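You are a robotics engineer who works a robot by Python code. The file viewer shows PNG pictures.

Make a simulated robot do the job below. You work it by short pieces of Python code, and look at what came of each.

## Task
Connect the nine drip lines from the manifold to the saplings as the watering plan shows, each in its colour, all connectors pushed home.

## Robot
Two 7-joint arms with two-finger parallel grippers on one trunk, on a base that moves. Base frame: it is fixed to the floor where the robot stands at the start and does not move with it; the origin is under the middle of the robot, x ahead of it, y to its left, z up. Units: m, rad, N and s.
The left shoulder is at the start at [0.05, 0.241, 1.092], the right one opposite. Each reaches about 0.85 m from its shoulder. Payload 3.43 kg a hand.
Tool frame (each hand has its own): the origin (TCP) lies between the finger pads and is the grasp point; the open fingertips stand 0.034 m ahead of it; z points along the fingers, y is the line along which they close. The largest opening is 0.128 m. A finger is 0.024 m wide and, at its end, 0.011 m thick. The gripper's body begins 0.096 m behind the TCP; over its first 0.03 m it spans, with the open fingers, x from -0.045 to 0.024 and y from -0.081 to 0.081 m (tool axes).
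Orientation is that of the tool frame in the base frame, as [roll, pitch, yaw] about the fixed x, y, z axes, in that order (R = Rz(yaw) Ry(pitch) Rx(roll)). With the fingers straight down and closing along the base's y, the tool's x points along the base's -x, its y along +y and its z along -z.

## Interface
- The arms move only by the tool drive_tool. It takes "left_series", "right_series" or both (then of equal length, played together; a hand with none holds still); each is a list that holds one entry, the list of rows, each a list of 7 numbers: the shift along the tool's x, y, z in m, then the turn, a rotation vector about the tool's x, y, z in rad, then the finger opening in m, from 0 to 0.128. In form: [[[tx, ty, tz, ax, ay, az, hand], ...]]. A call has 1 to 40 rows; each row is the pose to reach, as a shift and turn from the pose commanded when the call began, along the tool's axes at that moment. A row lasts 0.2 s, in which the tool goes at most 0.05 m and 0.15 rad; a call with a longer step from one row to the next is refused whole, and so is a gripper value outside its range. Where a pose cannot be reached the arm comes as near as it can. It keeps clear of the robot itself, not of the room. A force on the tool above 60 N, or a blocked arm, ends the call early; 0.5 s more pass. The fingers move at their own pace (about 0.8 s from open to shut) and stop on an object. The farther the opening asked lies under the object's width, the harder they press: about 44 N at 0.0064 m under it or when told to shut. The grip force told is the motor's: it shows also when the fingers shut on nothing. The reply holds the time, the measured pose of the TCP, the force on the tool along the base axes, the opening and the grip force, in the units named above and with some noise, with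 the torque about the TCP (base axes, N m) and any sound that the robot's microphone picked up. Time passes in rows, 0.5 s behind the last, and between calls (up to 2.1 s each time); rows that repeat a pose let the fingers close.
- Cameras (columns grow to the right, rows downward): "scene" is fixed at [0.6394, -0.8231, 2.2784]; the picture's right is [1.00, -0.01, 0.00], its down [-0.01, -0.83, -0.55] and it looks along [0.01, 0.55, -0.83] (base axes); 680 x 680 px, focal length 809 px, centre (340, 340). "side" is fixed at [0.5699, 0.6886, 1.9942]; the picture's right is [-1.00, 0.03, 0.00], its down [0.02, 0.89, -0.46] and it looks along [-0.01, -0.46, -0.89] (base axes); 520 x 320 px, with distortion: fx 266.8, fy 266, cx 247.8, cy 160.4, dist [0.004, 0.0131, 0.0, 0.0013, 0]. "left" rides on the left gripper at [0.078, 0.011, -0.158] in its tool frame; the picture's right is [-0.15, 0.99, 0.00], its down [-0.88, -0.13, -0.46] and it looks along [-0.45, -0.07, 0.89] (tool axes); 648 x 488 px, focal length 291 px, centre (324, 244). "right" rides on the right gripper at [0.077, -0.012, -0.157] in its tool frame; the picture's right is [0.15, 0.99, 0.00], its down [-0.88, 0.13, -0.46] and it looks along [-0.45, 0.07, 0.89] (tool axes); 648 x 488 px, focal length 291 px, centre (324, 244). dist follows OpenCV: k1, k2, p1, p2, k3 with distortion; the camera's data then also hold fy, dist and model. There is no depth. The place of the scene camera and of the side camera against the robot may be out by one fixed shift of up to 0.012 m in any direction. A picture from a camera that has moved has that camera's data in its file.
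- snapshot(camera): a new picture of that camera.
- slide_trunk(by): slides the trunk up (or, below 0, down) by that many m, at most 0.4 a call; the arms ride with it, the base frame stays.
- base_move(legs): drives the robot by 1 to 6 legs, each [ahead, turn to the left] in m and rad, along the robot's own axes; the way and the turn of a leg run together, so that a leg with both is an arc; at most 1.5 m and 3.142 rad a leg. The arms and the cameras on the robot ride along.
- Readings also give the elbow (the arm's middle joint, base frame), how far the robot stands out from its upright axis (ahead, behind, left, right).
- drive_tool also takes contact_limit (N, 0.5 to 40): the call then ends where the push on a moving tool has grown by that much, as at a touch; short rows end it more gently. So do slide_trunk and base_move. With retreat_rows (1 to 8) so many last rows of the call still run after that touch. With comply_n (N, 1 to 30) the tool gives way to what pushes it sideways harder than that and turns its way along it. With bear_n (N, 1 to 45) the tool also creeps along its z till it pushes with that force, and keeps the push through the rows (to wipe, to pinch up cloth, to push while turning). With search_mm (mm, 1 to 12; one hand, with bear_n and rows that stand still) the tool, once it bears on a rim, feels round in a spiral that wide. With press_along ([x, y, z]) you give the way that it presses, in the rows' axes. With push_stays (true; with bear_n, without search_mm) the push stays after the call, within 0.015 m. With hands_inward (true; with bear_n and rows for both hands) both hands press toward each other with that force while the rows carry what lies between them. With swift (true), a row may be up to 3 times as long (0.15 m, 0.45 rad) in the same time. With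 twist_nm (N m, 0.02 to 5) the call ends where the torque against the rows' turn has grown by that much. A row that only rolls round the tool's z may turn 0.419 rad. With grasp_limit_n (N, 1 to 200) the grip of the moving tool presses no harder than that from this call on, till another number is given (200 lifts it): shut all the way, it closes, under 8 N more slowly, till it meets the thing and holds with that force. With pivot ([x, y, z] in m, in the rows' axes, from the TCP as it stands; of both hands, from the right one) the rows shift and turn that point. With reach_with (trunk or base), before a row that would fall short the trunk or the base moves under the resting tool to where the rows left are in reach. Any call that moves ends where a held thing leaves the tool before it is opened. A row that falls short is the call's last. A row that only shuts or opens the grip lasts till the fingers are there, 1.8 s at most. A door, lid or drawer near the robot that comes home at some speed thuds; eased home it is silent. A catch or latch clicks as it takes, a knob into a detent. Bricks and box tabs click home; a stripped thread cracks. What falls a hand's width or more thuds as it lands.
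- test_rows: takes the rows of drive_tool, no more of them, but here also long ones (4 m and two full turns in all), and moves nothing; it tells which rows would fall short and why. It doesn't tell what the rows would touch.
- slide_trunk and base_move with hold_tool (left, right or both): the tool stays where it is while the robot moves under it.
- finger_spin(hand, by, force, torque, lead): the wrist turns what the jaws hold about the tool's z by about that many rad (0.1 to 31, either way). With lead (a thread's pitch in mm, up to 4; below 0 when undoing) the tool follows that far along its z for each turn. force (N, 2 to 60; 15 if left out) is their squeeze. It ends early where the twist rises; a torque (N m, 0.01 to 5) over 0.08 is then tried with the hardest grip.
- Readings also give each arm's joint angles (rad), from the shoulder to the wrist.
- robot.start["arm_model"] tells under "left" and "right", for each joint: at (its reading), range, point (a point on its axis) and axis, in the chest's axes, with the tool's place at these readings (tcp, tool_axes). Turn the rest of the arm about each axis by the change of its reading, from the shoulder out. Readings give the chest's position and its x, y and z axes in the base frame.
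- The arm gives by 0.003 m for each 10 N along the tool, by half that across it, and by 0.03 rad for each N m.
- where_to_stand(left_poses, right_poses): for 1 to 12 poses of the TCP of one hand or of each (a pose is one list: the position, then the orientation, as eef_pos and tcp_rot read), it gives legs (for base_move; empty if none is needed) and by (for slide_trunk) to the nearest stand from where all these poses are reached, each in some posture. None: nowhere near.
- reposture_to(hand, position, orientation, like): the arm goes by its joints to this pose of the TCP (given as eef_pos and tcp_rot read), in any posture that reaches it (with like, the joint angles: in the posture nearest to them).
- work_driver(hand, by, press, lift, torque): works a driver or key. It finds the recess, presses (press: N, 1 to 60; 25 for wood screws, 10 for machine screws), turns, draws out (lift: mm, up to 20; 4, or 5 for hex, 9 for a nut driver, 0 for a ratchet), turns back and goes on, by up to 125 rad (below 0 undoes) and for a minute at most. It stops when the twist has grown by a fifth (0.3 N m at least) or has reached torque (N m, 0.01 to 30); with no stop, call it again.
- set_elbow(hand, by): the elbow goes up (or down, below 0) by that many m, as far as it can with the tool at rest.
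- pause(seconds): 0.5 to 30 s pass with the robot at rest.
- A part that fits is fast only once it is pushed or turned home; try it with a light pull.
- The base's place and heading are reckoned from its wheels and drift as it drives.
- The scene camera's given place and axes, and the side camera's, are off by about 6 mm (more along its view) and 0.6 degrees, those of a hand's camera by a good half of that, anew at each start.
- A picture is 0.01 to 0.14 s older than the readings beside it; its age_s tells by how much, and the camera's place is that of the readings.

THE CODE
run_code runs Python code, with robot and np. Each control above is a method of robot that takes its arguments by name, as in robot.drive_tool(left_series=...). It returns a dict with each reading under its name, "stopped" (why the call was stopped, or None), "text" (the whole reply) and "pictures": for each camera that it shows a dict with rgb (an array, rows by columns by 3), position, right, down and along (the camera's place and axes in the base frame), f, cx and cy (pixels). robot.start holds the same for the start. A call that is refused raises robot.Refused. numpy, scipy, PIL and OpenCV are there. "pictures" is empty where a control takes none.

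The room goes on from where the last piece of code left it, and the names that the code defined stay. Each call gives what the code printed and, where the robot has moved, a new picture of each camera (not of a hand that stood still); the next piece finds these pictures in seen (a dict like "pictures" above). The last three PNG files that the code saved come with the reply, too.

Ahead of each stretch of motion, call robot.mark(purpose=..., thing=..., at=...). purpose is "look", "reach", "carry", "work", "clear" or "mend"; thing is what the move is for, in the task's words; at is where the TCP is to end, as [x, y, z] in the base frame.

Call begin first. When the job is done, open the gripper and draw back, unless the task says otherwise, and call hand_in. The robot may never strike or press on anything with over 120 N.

Request:
begin()

```text
The code runs in /workdir/runs/start0.
time_s: 0.0
left_eef_pos: [0.386, 0.4679, 1.2501]
left_tcp_rot: [-3.14, 0.004, -3.139]
left_contact_force: [0.6, 0.0, 0.4]
left_ft_torque: [0.0, -0.02, -0.01]
left_gripper_width: 0.1281
left_finger_force: 0.0
left_joint angles: [-0.229, 2.56, 0.255, 0.916, 2.452, -2.011, -0.185]
left_elbow: [0.1302, 0.4069, 1.3426]
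right_eef_pos: [0.3036, 0.0107, 1.2589]
right_tcp_rot: [3.141, 0.001, -3.141]
right_contact_force: [0.1, -0.1, -0.3]
right_ft_torque: [0.0, 0.02, 0.01]
right_gripper_width: 0.128
right_finger_force: 0.0
right_joint angles: [2.571, 0.058, -1.557, 1.108, -0.639, 2.011, -1.861]
right_elbow: [0.2169, -0.2387, 1.3548]
trunk travel left (down, up): [-0.264, 0.137]
robot x, y, heading: [0.0001, 0.0026, 0.0]
stands out: [0.431, 0.28, 0.55, 0.3]
chest position: [-0.0001, -0.0002, 1.0931]
chest axes: [[1.0, 0.0, 0.0], [0.0, 1.0, 0.0], [0.0, 0.0, 1.0]]
at 0 s; pictures: scene, right, left, side
```

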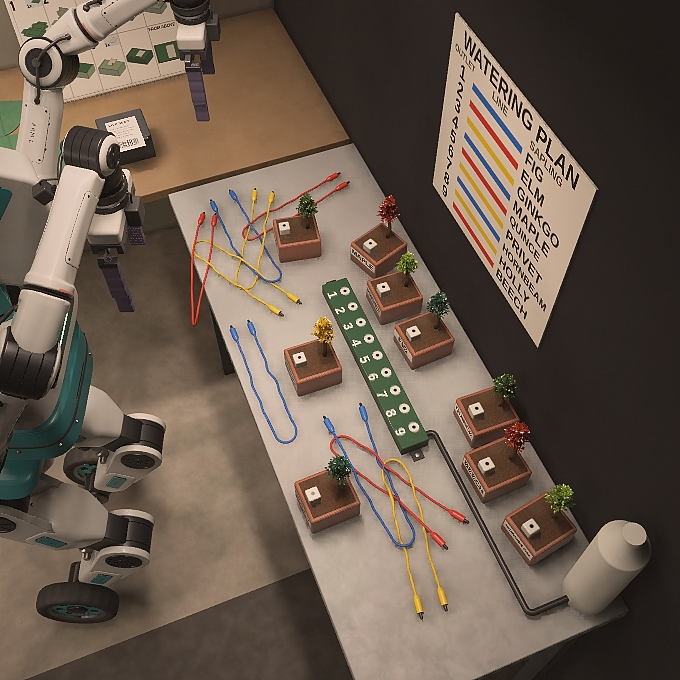

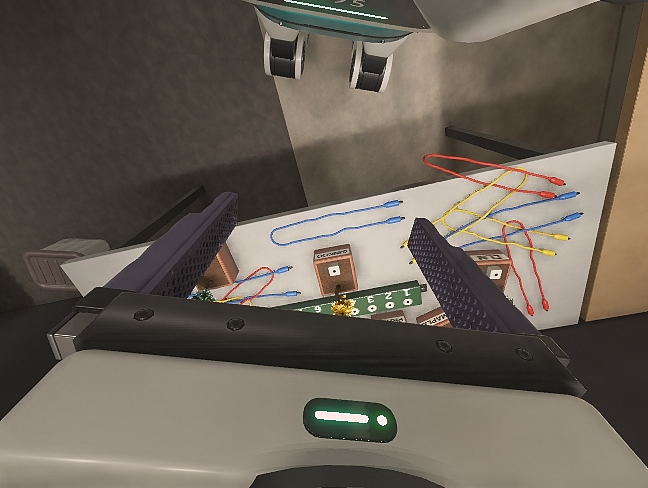

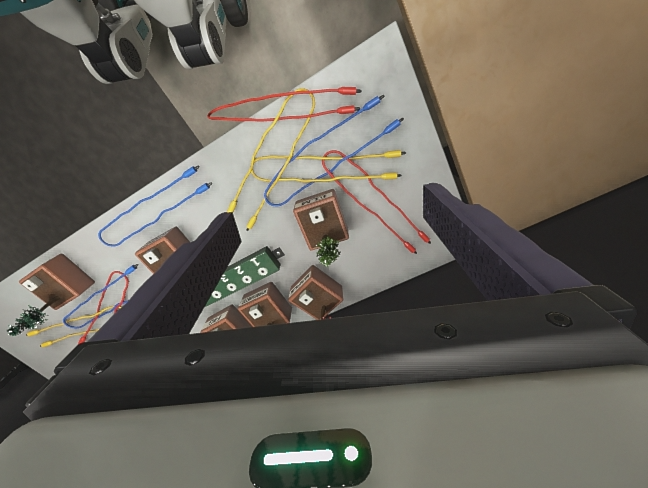

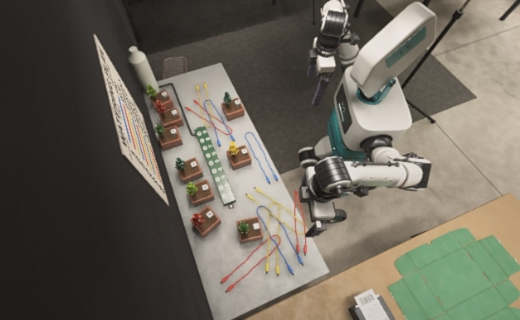

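```python
import cv2, json
from PIL import Image
print(robot.start.keys())
P=robot.start['pictures']
for k,v in P.items():
    print(k,{a:(b if a!='rgb' else b.shape) for a,b in v.items()})
print(robot.start['arm_model'])
def crop(img,x0,y0,x1,y1,s,name):
    im=Image.fromarray(img).crop((x0,y0,x1,y1)).resize((int((x1-x0)*s),int((y1-y0)*s)),Image.LANCZOS)
    im.save(name)
sc=P['scene']['rgb']
crop(sc,420,0,620,360,4,'a.png')
crop(sc,160,150,480,460,4,'b.png')
crop(sc,280,360,640,640,4,'c.png')
print([m for m in dir(robot) if not m.startswith('_')])
```

```text
dict_keys(['stopped', 'text', 'time_s', 'left_eef_pos', 'left_tcp_rot', 'left_contact_force', 'left_ft_torque', 'left_gripper_width', 'left_finger_force', 'left_joint angles', 'left_elbow', 'right_eef_pos', 'right_tcp_rot', 'right_contact_force', 'right_ft_torque', 'right_gripper_width', 'right_finger_force', 'right_joint angles', 'right_elbow', 'trunk travel left (down, up)', 'robot x, y, heading', 'stands out', 'chest position', 'chest axes', 'pictures', 'arm_model'])
scene {'position': array([ 0.6394, -0.8231,  2.2784]), 'right': array([ 0.9999, -0.0138,  0.    ]), 'down': array([-0.0115, -0.8337, -0.5521]), 'along': array([ 0.0076,  0.552 , -0.8338]), 'f': 808.9, 'cx': 340.0, 'cy': 340.0, 'age_s': 0.046, 'rgb': (680, 680, 3)}
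right {'position': array([ 2.2800e-01, -1.0000e-03,  1.4186e+00]), 'right': array([-0.1444,  0.9896,  0.0011]), 'down': array([0.8811, 0.1281, 0.4553]), 'along': array([ 0.4504,  0.0666, -0.8904]), 'f': 291.0, 'cx': 324.0, 'cy': 244.0, 'age_s': 0.023, 'rgb': (488, 648, 3)}
left {'position': array([0.3079, 0.4807, 1.4084]), 'right': array([ 0.1439,  0.9896, -0.    ]), 'down': array([ 0.8792, -0.1279,  0.4589]), 'along': array([ 0.4541, -0.0661, -0.8885]), 'f': 291.0, 'cx': 324.0, 'cy': 244.0, 'age_s': 0.036, 'rgb': (488, 648, 3)}
side {'position': array([0.5699, 0.6886, 1.9942]), 'right': array([-0.9996,  0.027 ,  0.    ]), 'down': array([ 0.024 ,  0.8875, -0.4601]), 'along': array([-0.0124, -0.4599, -0.8879]), 'f': 266.8, 'cx': 247.8, 'cy': 160.4, 'fy': 266.0, 'dist': array([0.004 , 0.0131, 0.    , 0.0013, 0.    ]), 'model': 'radial', 'age_s': 0.017, 'rgb': (320, 520, 3)}
{'left': {'at': [-0.22794, 2.56005, 0.25412, 0.9163, 2.45201, -2.0101, -0.18535], 'range': [[-1.15192, 2.96706], [-0.40143, 2.56563], [-2.56563, 2.56563], [0.03491, 2.51327], [-2.86234, 2.86234], [-2.00713, 2.00713], [-3.00197, 3.00197]], 'point': [[0.05, 0.1768, 0.0], [0.05, 0.2412, 0.0], [0.0676, 0.2922, 0.0757], [0.128, 0.4073, 0.2507], [0.2043, 0.4346, 0.3058], [0.3854, 0.4688, 0.3932], [0.3856, 0.4689, 0.3382]], 'axis': [[0.0, -1.0, 0.0], [0.9741, 0.0, -0.2259], [-0.1888, -0.5494, -0.814], [0.1249, 0.8087, -0.5748], [-0.8877, -0.1677, -0.4288], [0.1857, -0.9826, 0.0], [-0.0038, -0.0007, 1.0]], 'slides': [False, False, False, False, False, False, False], 'tcp': [0.3863, 0.469, 0.1572], 'tool_axes': [[-1.0, -0.0013, -0.0038], [-0.0013, 1.0, 0.0007], [0.0038, 0.0007, -1.0]]}, 'right': {'at': [2.57035, 0.05777, -1.55666, 1.10741, -0.63914, 2.00992, -1.86017], 'range': [[-1.15192, 2.96706], [-0.40143, 2.56563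], [-2.56563, 2.56563], [0.03491, 2.51327], [-2.86234, 2.86234], [-2.00713, 2.00713], [-3.00197, 3.00197]], 'point': [[0.05, -0.1767, 0.0], [0.05, -0.2411, 0.0], [0.1002, -0.2465, 0.0781], [0.2177, -0.2391, 0.2615], [0.252, -0.1658, 0.3169], [0.3047, 0.0111, 0.4037], [0.3047, 0.0112, 0.3487]], 'axis': [[0.0, -1.0, 0.0], [0.8413, 0.0, -0.5406], [0.5397, -0.0577, 0.8399], [-0.8416, -0.0141, 0.5399], [0.2585, 0.8672, 0.4256], [-0.9584, 0.2856, 0.0002], [0.0, 0.0006, -1.0]], 'slides': [False, False, False, False, False, False, False], 'tcp': [0.3047, 0.0113, 0.1677], 'tool_axes': [[-1.0, 0.0002, 0.0], [0.0002, 1.0, 0.0006], [0.0, 0.0006, -1.0]]}}
['Refused', 'start']
at 0 s; pictures: a.png, b.png, c.png
```

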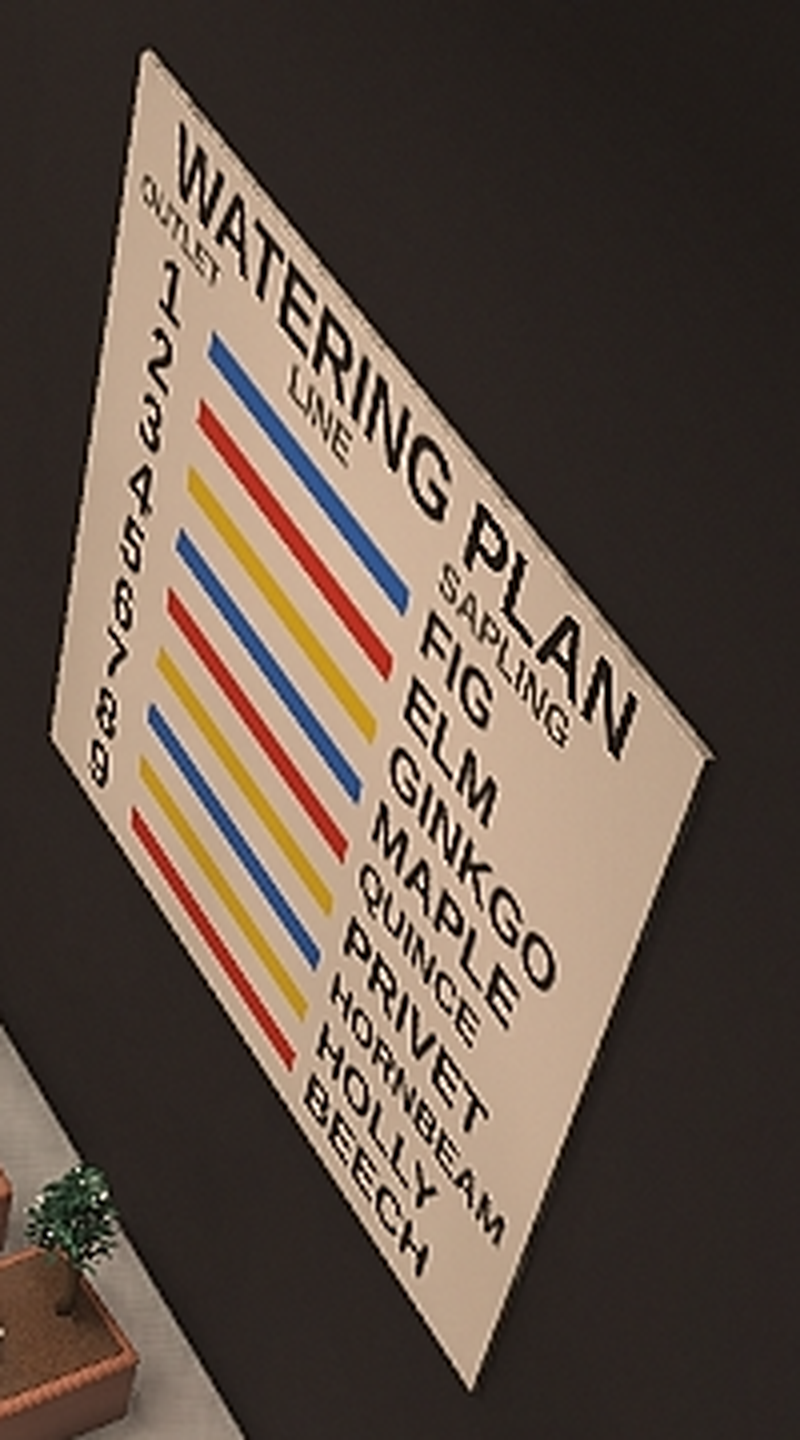

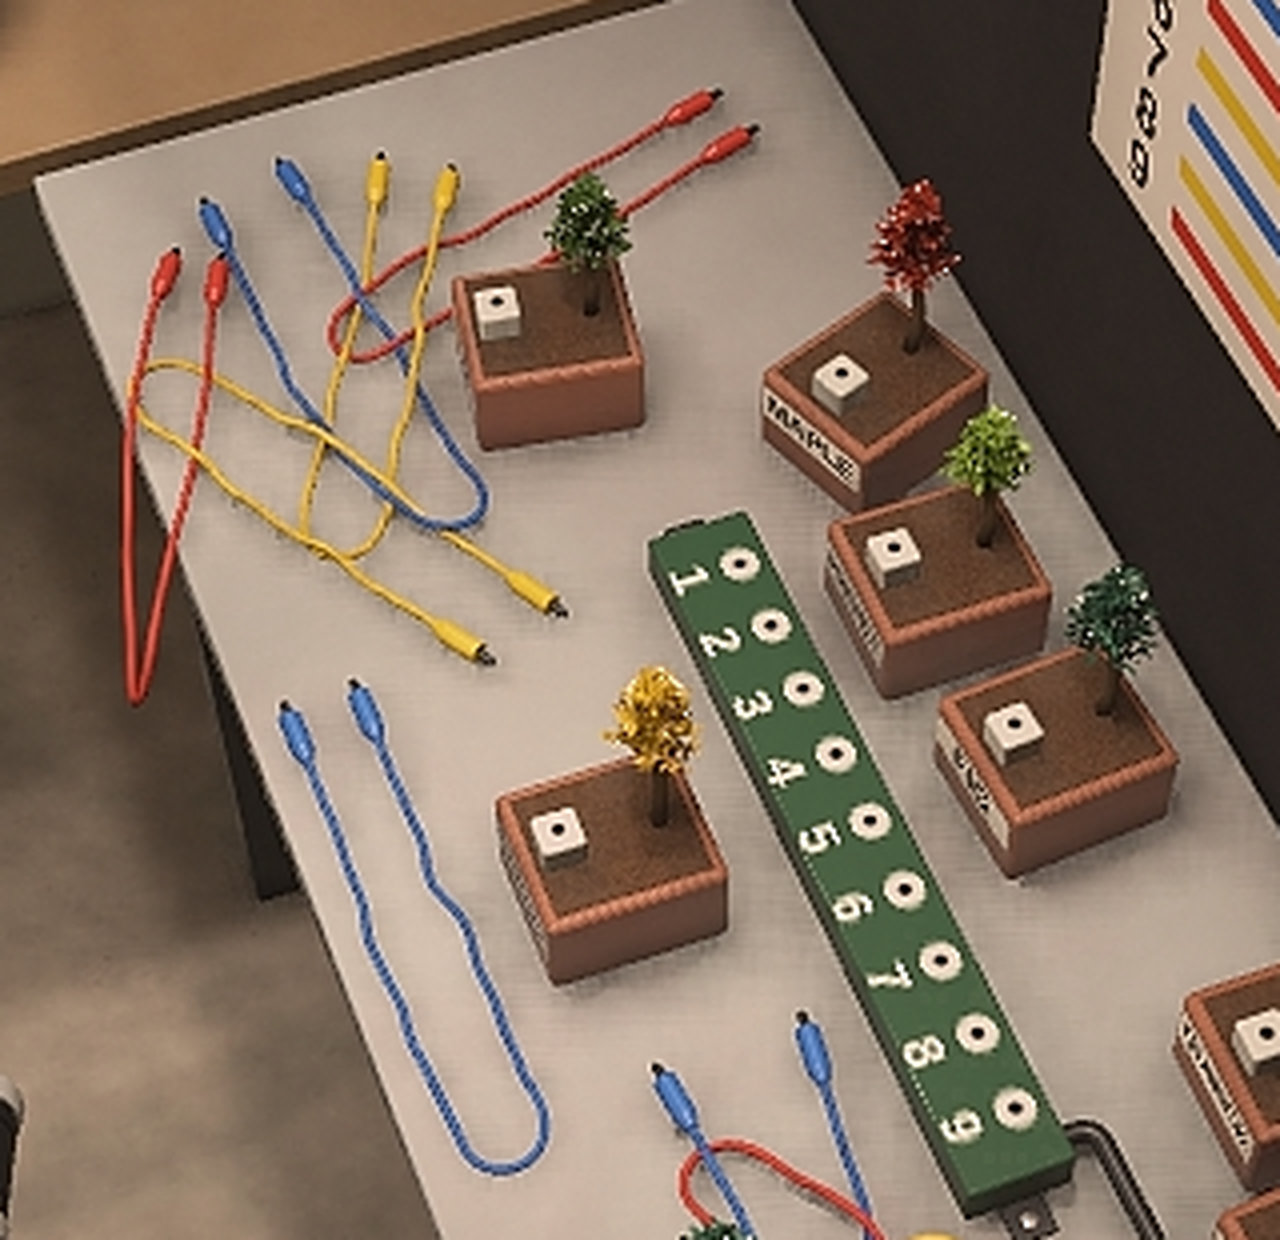

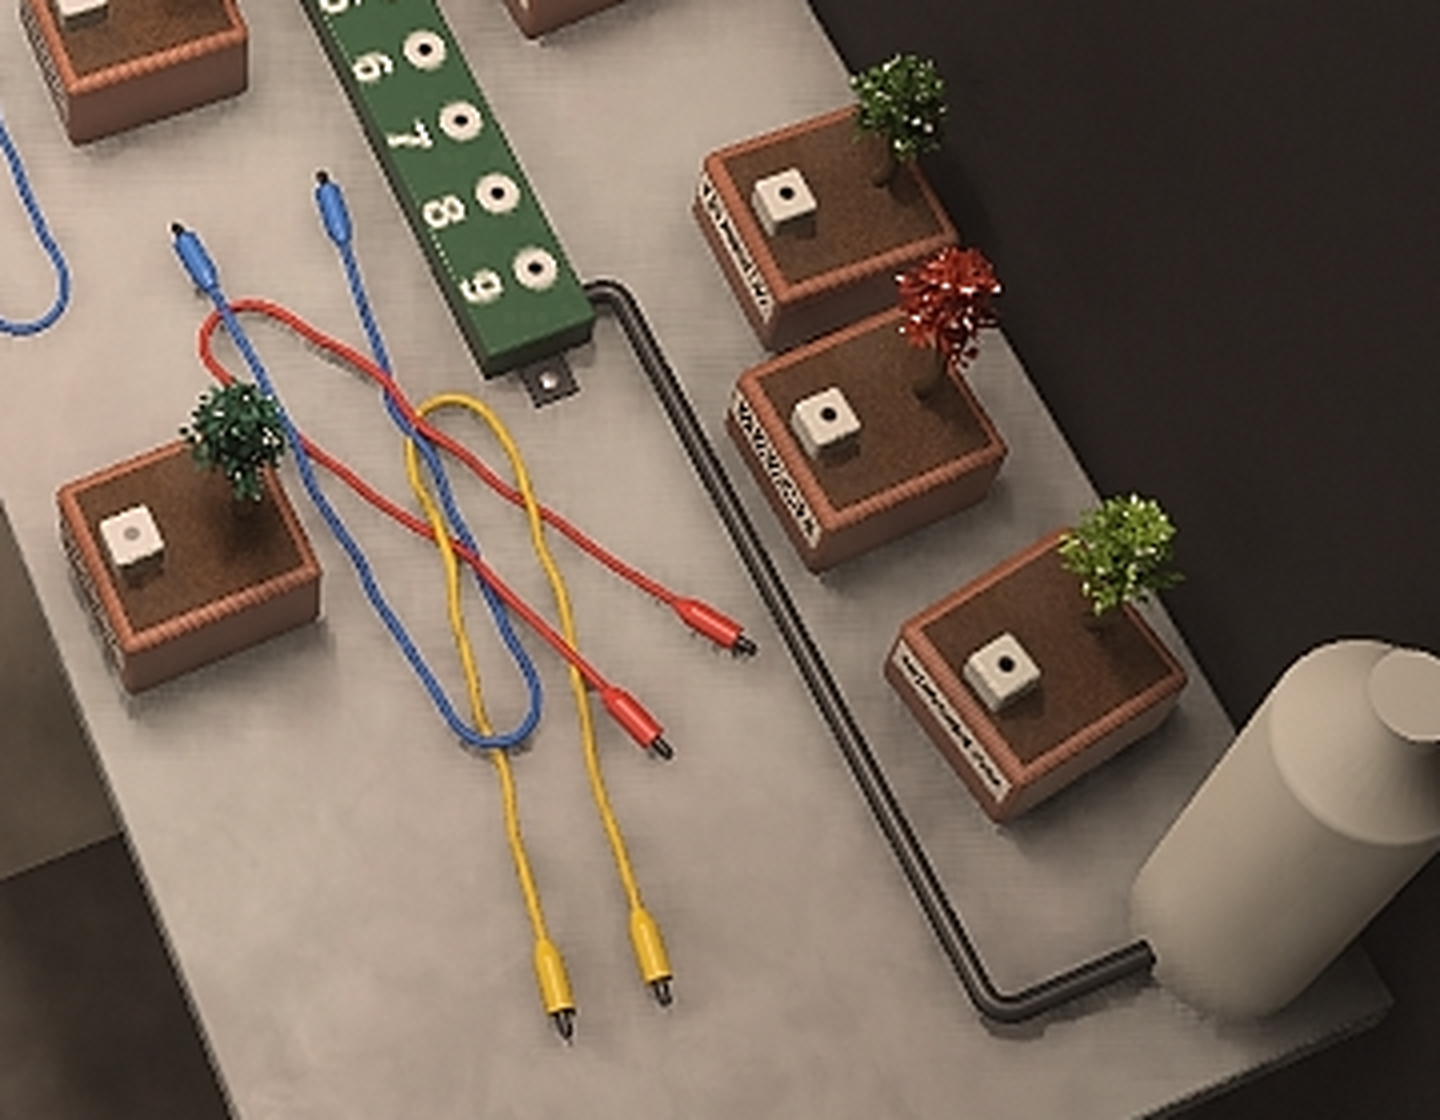

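```python
src=np.float32([[420+147/4,48/4],[420+712/4,757/4],[420+470/4,1390/4],[420+48/4,735/4]])
M=cv2.getPerspectiveTransform(src,np.float32([[0,0],[900,0],[900,700],[0,700]]))
Image.fromarray(cv2.warpPerspective(sc,M,(900,700),flags=cv2.INTER_CUBIC)).save('a.png')
crop(P['right']['rgb'],200,130,620,350,3.5,'b.png')
crop(P['left']['rgb'],0,60,460,360,3.2,'c.png')
```

```text
at 0 s; pictures: a.png, b.png, c.png
```

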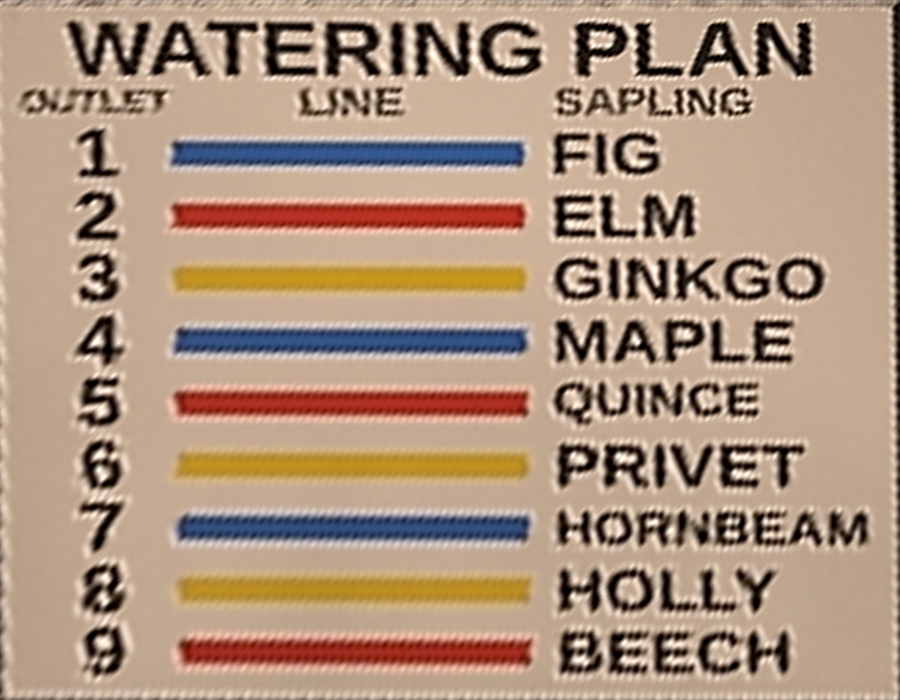

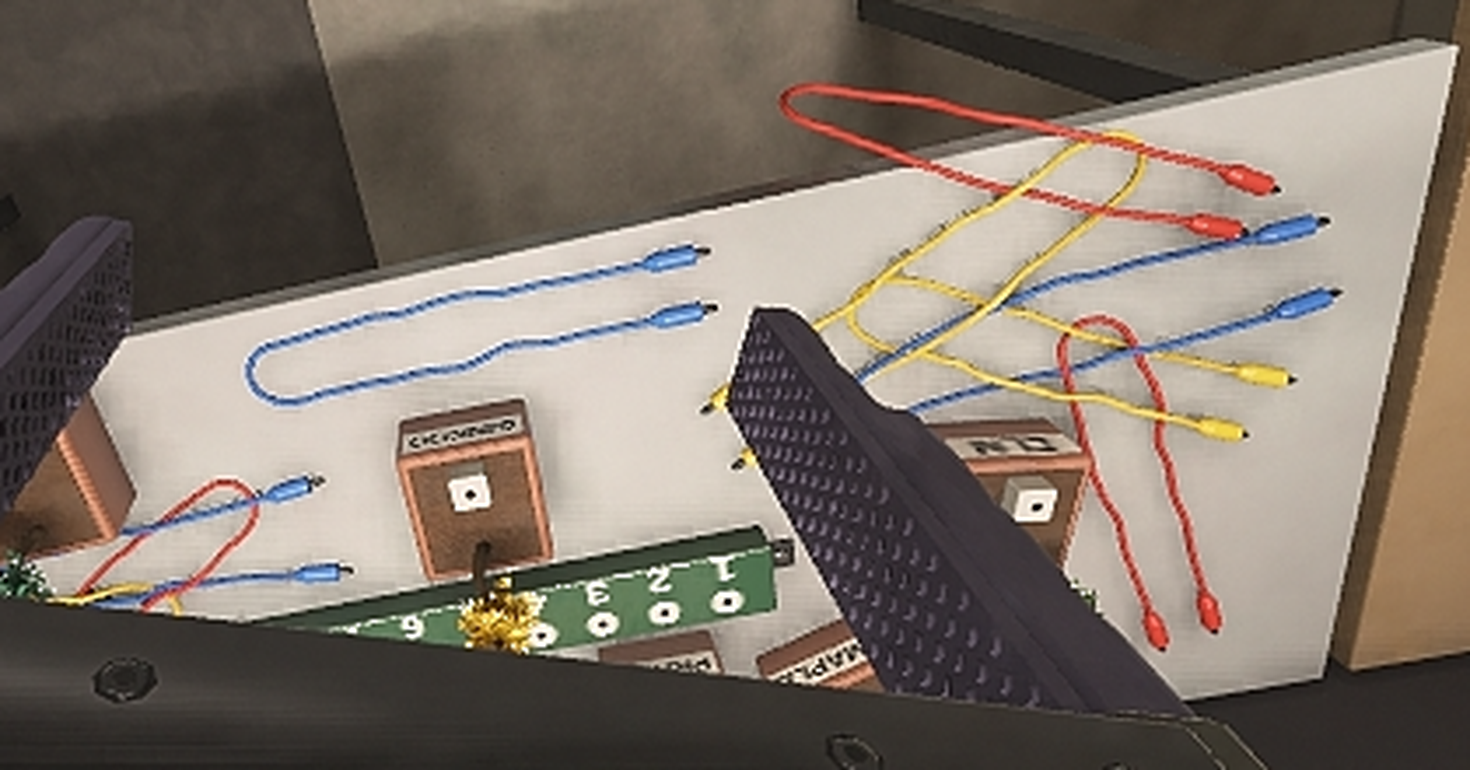

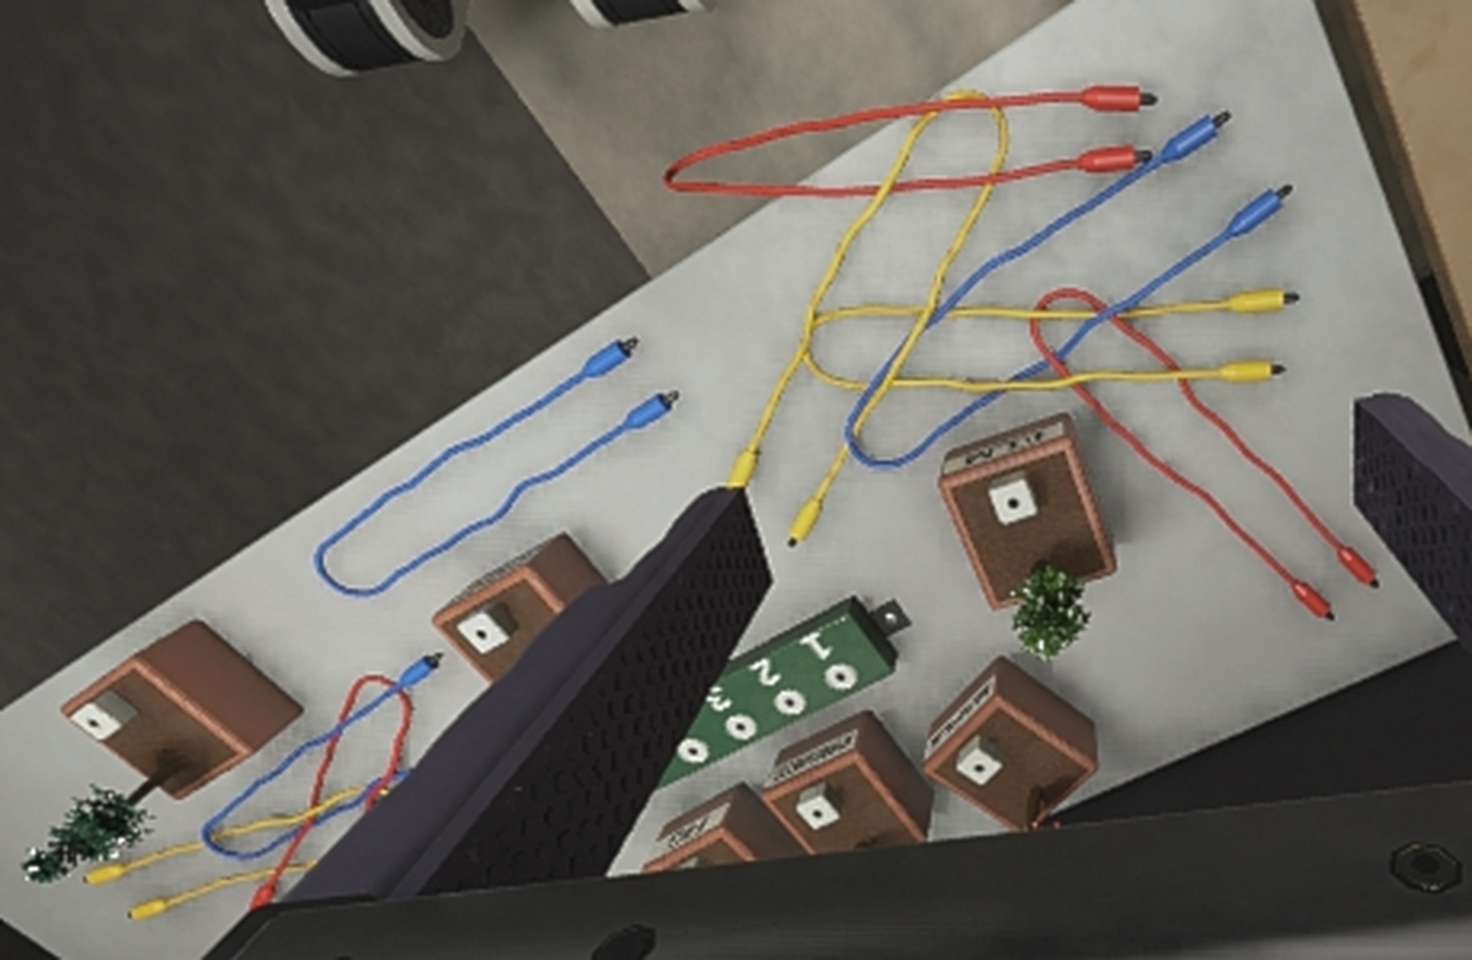

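```python
from scipy.spatial.transform import Rotation as Rot
from scipy.optimize import least_squares
def ray(c,u,v):
    fy=c.get('fy',c['f'])
    if 'dist' in c:
        K=np.array([[c['f'],0,c['cx']],[0,fy,c['cy']],[0,0,1]])
        x,y=cv2.undistortPoints(np.array([[[u,v]]],float),K,np.array(c['dist']))[0,0]
    else:
        x,y=(u-c['cx'])/c['f'],(v-c['cy'])/fy
    d=x*c['right']+y*c['down']+c['along']
    return np.array(c['position']),d/np.linalg.norm(d)
def proj(c,p):
    q=np.asarray(p,float)-c['position']
    x,y,z=q@c['right'],q@c['down'],q@c['along']
    x=x/z;y=y/z
    if 'dist' in c:
        k1,k2,p1,p2,k3=c['dist'];r2=x*x+y*y;k=1+k1*r2+k2*r2*r2+k3*r2**3
        x,y=x*k+2*p1*x*y+p2*(r2+2*x*x),y*k+p1*(r2+2*y*y)+2*p2*x*y
    return np.stack([c['cx']+c['f']*x,c['cy']+c.get('fy',c['f'])*y],-1)
def onz(c,u,v,z):
    o,d=ray(c,u,v);return o+d*(z-o[2])/d[2]
def tri(obs):
    A=np.zeros((3,3));b=np.zeros(3)
    for c,u,v in obs:
        o,d=ray(c,u,v);M=np.eye(3)-np.outer(d,d);A+=M;b+=M@o
    p=np.linalg.solve(A,b)
    return p,[np.round(proj(c,p)-[u,v],1) for c,u,v in obs]
np.set_printoptions(precision=4,suppress=True,linewidth=160)
S=lambda x,y:(P['scene'],160+x/4,150+y/4)
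S2=lambda x,y:(P['scene'],280+x/4,360+y/4)
Rr=lambda x,y:(P['right'],200+x/3.5,130+y/3.5)
L=lambda x,y:(P['left'],x/3.2,60+y/3.2)
pts={'m1':[S(739,564),Rr(728,601),L(841,677)],
'm2':[S(770,626),Rr(665,612),L(790,702)],
'm3':[S(803,688),Rr(603,623),L(741,727)],
'm4':[S(836,754),Rr(540,635),L(693,750)],
'elm':[S(497,301),Rr(1036,507),L(1013,502)],
'ginkgo':[S(558,830),Rr(470,494),L(482,634)],
'maple':[S(842,373),L(980,768)],
'privet':[S(894,547),L(817,813)],
'fr':[S2(131,533),L(92,722)],
'corner':[S(35,179),Rr(1457,47)],
'bt1':[S(284,704),Rr(708,250),L(635,342)],
'bt2':[S(353,681),Rr(716,307),L(676,395)],
'bt3':[S(204,199),Rr(1329,219),L(1228,116)],
'yt1':[S(381,153),Rr(1296,380),L(1298,297)],
'rt':[S(721,92),Rr(1216,632),L(1376,585)],
}
for k,o in pts.items(): print(k,*tri(o))
crop(P['side']['rgb'],120,40,340,320,5,'a.png')
```

```text
m1 [0.6651 0.2804 0.816 ] [array([-0.1, -0.9]), array([-1. , -0.9]), array([0.3, 0.6])]
m2 [0.6815 0.2366 0.8163] [array([-0.2, -0.9]), array([-1. , -0.9]), array([0.4, 0.6])]
m3 [0.6984 0.1934 0.8168] [array([-0.3, -0.7]), array([-0.9, -0.7]), array([0.5, 0.6])]
m4 [0.7152 0.1493 0.8169] [array([-0.3, -0.6]), array([-0.7, -1. ]), array([0.4, 0.9])]
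elm [0.5267 0.4344 0.8645] [array([-0.4, -0.4]), array([-0.5, -1.3]), array([0.3, 1.6])]
ginkgo [0.5669 0.0697 0.8694] [array([-0.6, -0.8]), array([-1.1, -1.2]), array([1. , 1.3])]
maple [0.7258 0.3776 0.8634] [array([ 0.2, -0.1]), array([-0.2, -0.2])]
privet [0.7491 0.2503 0.8657] [array([-0.2,  0.2]), array([0.1, 0.1])]
fr [ 0.5946 -0.2317  0.8695] [array([-1.3,  0.5]), array([0.9, 0.9])]
corner [0.2286 0.6109 0.7858] [array([-0.1, -0.7]), array([-1.1, -0.2])]
bt1 [0.4091 0.2019 0.7942] [array([-0.7, -0.6]), array([-0.5, -1.5]), array([0.9, 2.2])]
bt2 [0.4467 0.2172 0.7941] [array([-0.8, -0.6]), array([-0.7, -1.4]), array([0.9, 1.9])]
bt3 [0.3339 0.593  0.7852] [array([-0.9, -0.7]), array([-0.2, -1.7]), array([0.1, 3.1])]
yt1 [0.4442 0.6326 0.7842] [array([-0.3, -0.9]), array([-0.5, -1.7]), array([-0.1,  1.9])]
rt [0.6618 0.6864 0.7835] [array([ 0.3, -1.5]), array([-0.9, -1.2]), array([-0.6,  0.4])]
at 0 s; pictures: a.png
```

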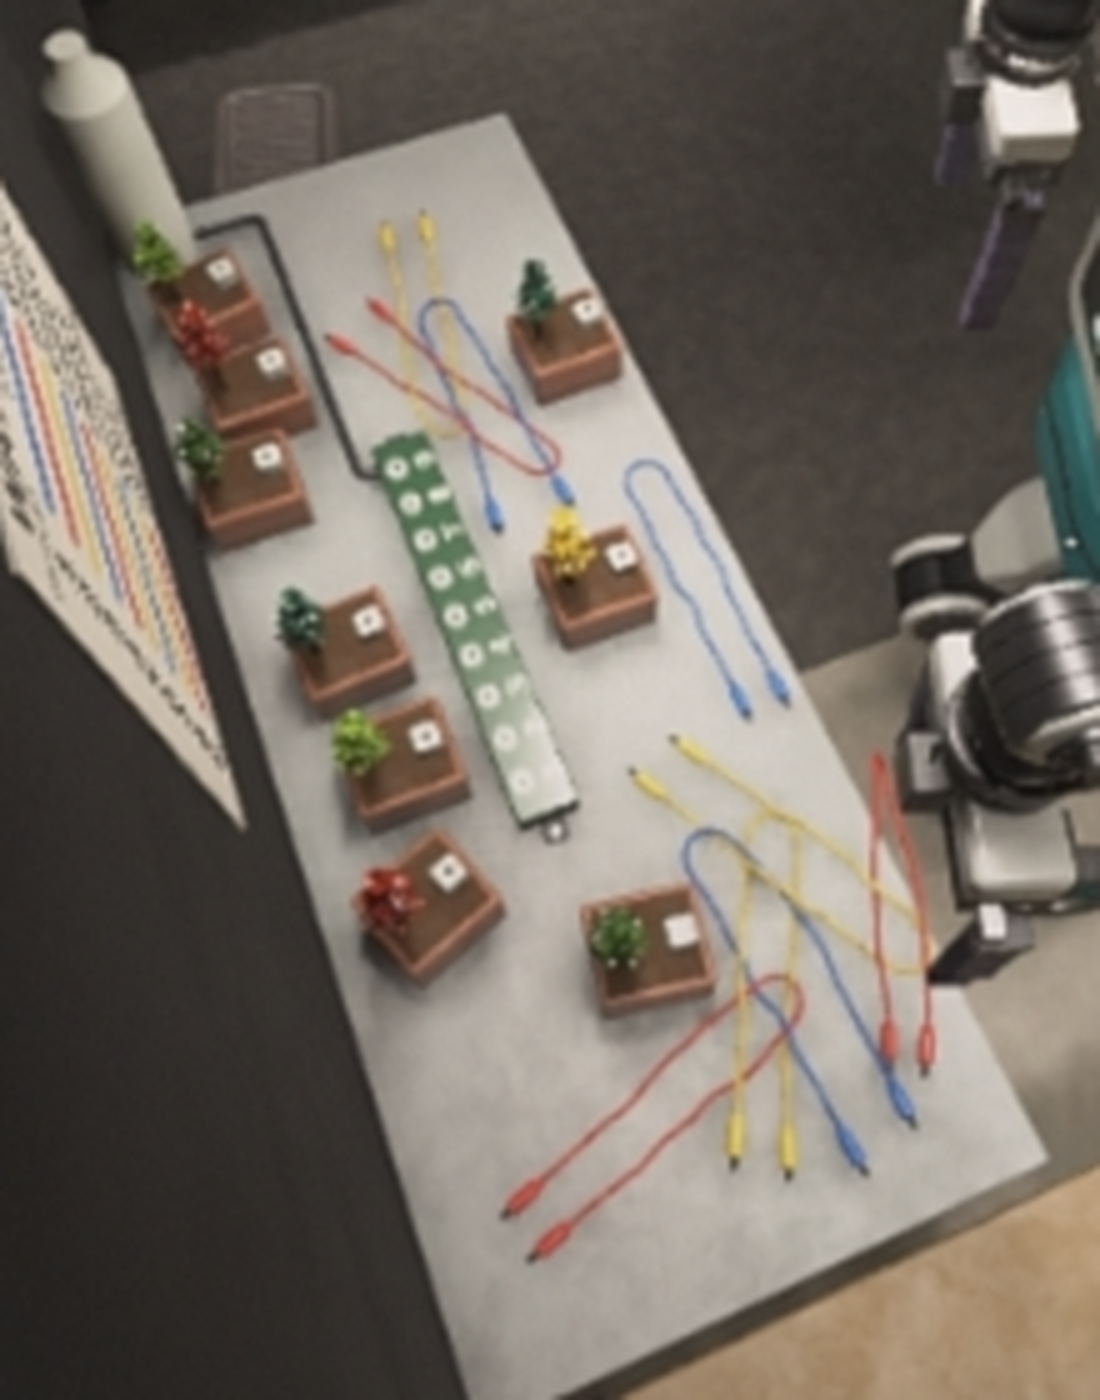

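```python
def ortho(c,z,x0,x1,y0,y1,res=0.001,name=None,grid=0.1,img=None):
    # image: up=+x, left=+y
    xs=np.arange(x1,x0,-res);ys=np.arange(y1,y0,-res)
    X,Y=np.meshgrid(xs,ys,indexing='ij')
    uv=proj(c,np.stack([X,Y,np.full_like(X,z)],-1)).astype(np.float32)
    o=cv2.remap(c['rgb'] if img is None else img,uv[...,0],uv[...,1],cv2.INTER_CUBIC).copy()
    if grid:
        for gx in np.arange(np.ceil(x0/grid)*grid,x1,grid):
            r=int(round((x1-gx)/res));o[r:r+1,::4]=(0,255,255);cv2.putText(o,'%.2f'%gx,(2,r-2),0,0.45,(0,255,255),1)
        for gy in np.arange(np.ceil(y0/grid)*grid,y1,grid):
            r=int(round((y1-gy)/res));o[::4,r:r+1]=(0,255,255);cv2.putText(o,'%.2f'%gy,(r+2,12),0,0.45,(0,255,255),1)
    if name: Image.fromarray(o).save(name)
    return o
ortho(P['scene'],0.788,0.15,1.25,-0.7,0.85,name='a.png');
for k,p in {'m9':S2(535,268),'m8':S2(497,192),'m7':S2(460,120),'m6':S2(424,49),'m5':S(870,821)}.items(): print(k,onz(*p,0.817))
for k,p in {'fig':S(1014,723),'r1':S2(787,193),'r2':S2(828,414),'r3':S2(1006,664)}.items(): print(k,onz(*p,0.867))
Sd=lambda x,y:(P['side'],120+x/5,40+y/5)
for k,o in {'r1':[S2(787,193),Sd(266,456)],'r2':[S2(828,414),Sd(271,359)],'r3':[S2(1006,664),Sd(221,267)],'m9':[S2(535,268),Sd(396,467)],'m1':[S(739,564),Sd(522,781)],
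 'tree_g':[S(655,670),Sd(566,510)],'tree_fr':[S2(235,385),Sd(535,262)],'tree_maple':[S(920,182),Sd(380,895)],'tree_elm':[S(590,178),Sd(618,940)],'bottle':[S2(1413,695),Sd(64,45)],
 'plan_tl':[(P['scene'],420+147/4,12),(P['side'],165,205)],
 'plan_tr':[(P['scene'],420+712/4,757/4),(P['side'],95,35)],
 'plan_bl':[(P['scene'],432,735/4),(P['side'],169,205)],}.items(): print(k,*tri(o))
```

```text
m9 [ 0.799  -0.0687  0.817 ]
m8 [ 0.7823 -0.0248  0.817 ]
m7 [0.7655 0.018  0.817 ]
m6 [0.7487 0.0614 0.817 ]
m5 [0.7324 0.1041 0.817 ]
fig [0.8076 0.1325 0.867 ]
r1 [ 0.921  -0.0547  0.867 ]
r2 [ 0.9277 -0.174   0.867 ]
r3 [ 0.9944 -0.2986  0.867 ]
r1 [ 0.9199 -0.0621  0.8813] [array([ 0.8, -0.1]), array([0.4, 0. ])]
r2 [ 0.9262 -0.1812  0.8834] [array([ 0.9, -0.1]), array([0.4, 0. ])]
r3 [ 0.9917 -0.305   0.8852] [array([ 1. , -0.2]), array([0.3, 0.1])]
m9 [ 0.799  -0.077   0.8336] [array([ 0.9, -0.1]), array([0.4, 0. ])]
m1 [0.6657 0.268  0.8289] [array([0.3, 0. ]), array([0.1, 0. ])]
tree_g [0.6188 0.0788 0.9956] [array([-0.8,  0.1]), array([-0.3,  0. ])]
tree_fr [ 0.6466 -0.2119  0.9873] [array([ 0.6, -0. ]), array([0.2, 0. ])]
tree_maple [0.7636 0.4124 0.9805] [array([-0.9,  0.2]), array([-0.5,  0. ])]
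tree_elm [0.582  0.4452 0.9523] [array([-1. ,  0.1]), array([-0.6,  0. ])]
bottle [ 1.0925 -0.3973  1.0966] [array([ 2.3, -0.6]), array([0.8, 0.2])]
plan_tl [0.8197 0.4781 1.3687] [array([-27.9,   8.1]), array([-22.1,  -0.7])]
plan_tr [ 1.0104 -0.0295  1.4532] [array([-0.1,  0.1]), array([-0.,  0.])]
plan_bl [0.8489 0.3771 1.0521] [array([ 0.5, -0.1]), array([0.3, 0. ])]
at 0 s; pictures: a.png
```

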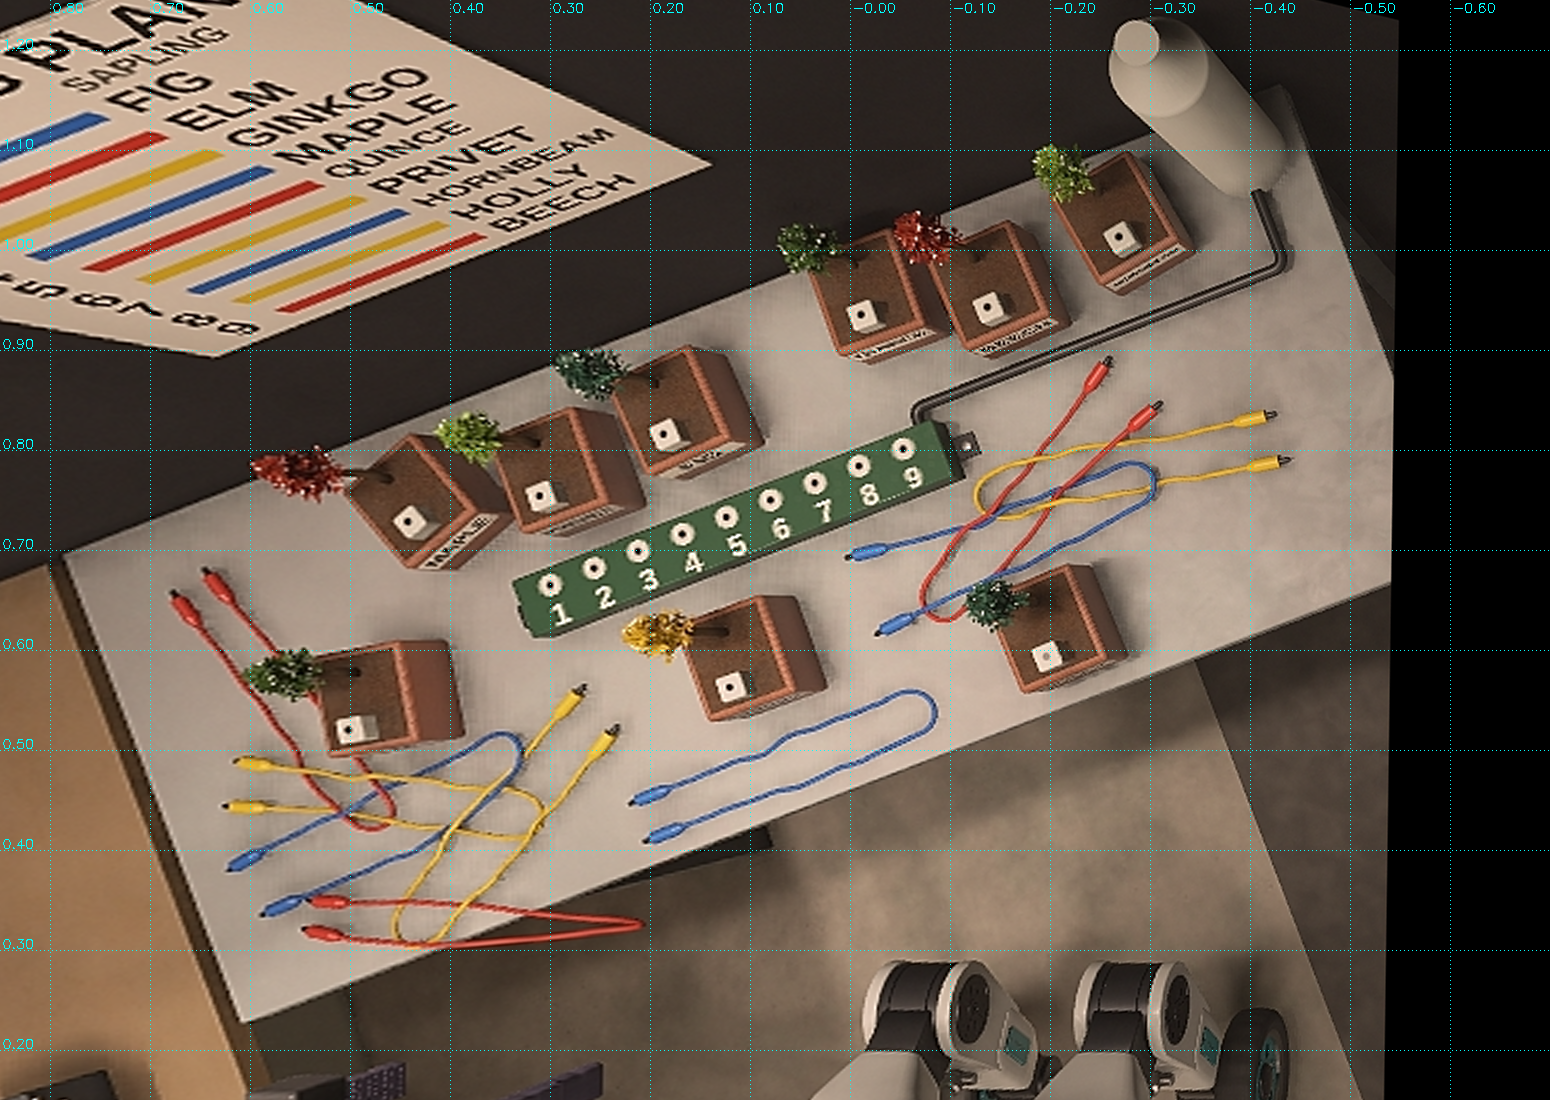

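```python
print('RB bend',*tri([S(135,702),L(667,180),Rr(783,103)]))
print('RB mid',*tri([S(128,500),L(860,110)]))
ims={k:[] for k in P}
for i in range(6):
    for k in ['scene','left','right','side']:
        r=robot.snapshot(camera=k); ims[k].append(r['pictures'][k]['rgb'].astype(float))
print(r['text'])
AV={k:dict(P[k],rgb=np.clip(np.mean(ims[k],0),0,255).astype(np.uint8)) for k in P}
crop(AV['left']['rgb'],230,70,420,220,8,'a.png')
crop(AV['scene']['rgb'],180,170,310,320,9,'b.png')
crop(AV['scene']['rgb'],315,395,480,625,6,'c.png')
```

```text
RB bend [0.3184 0.2372 0.7492] [array([ 0.1, -1.2]), array([0.7, 2. ]), array([-0.8, -2.2])]
RB mid [0.2984 0.373  0.7581] [array([-2.2,  0.3]), array([1.1, 2.8])]
taken
at 0 s; pictures: a.png, b.png, c.png
```

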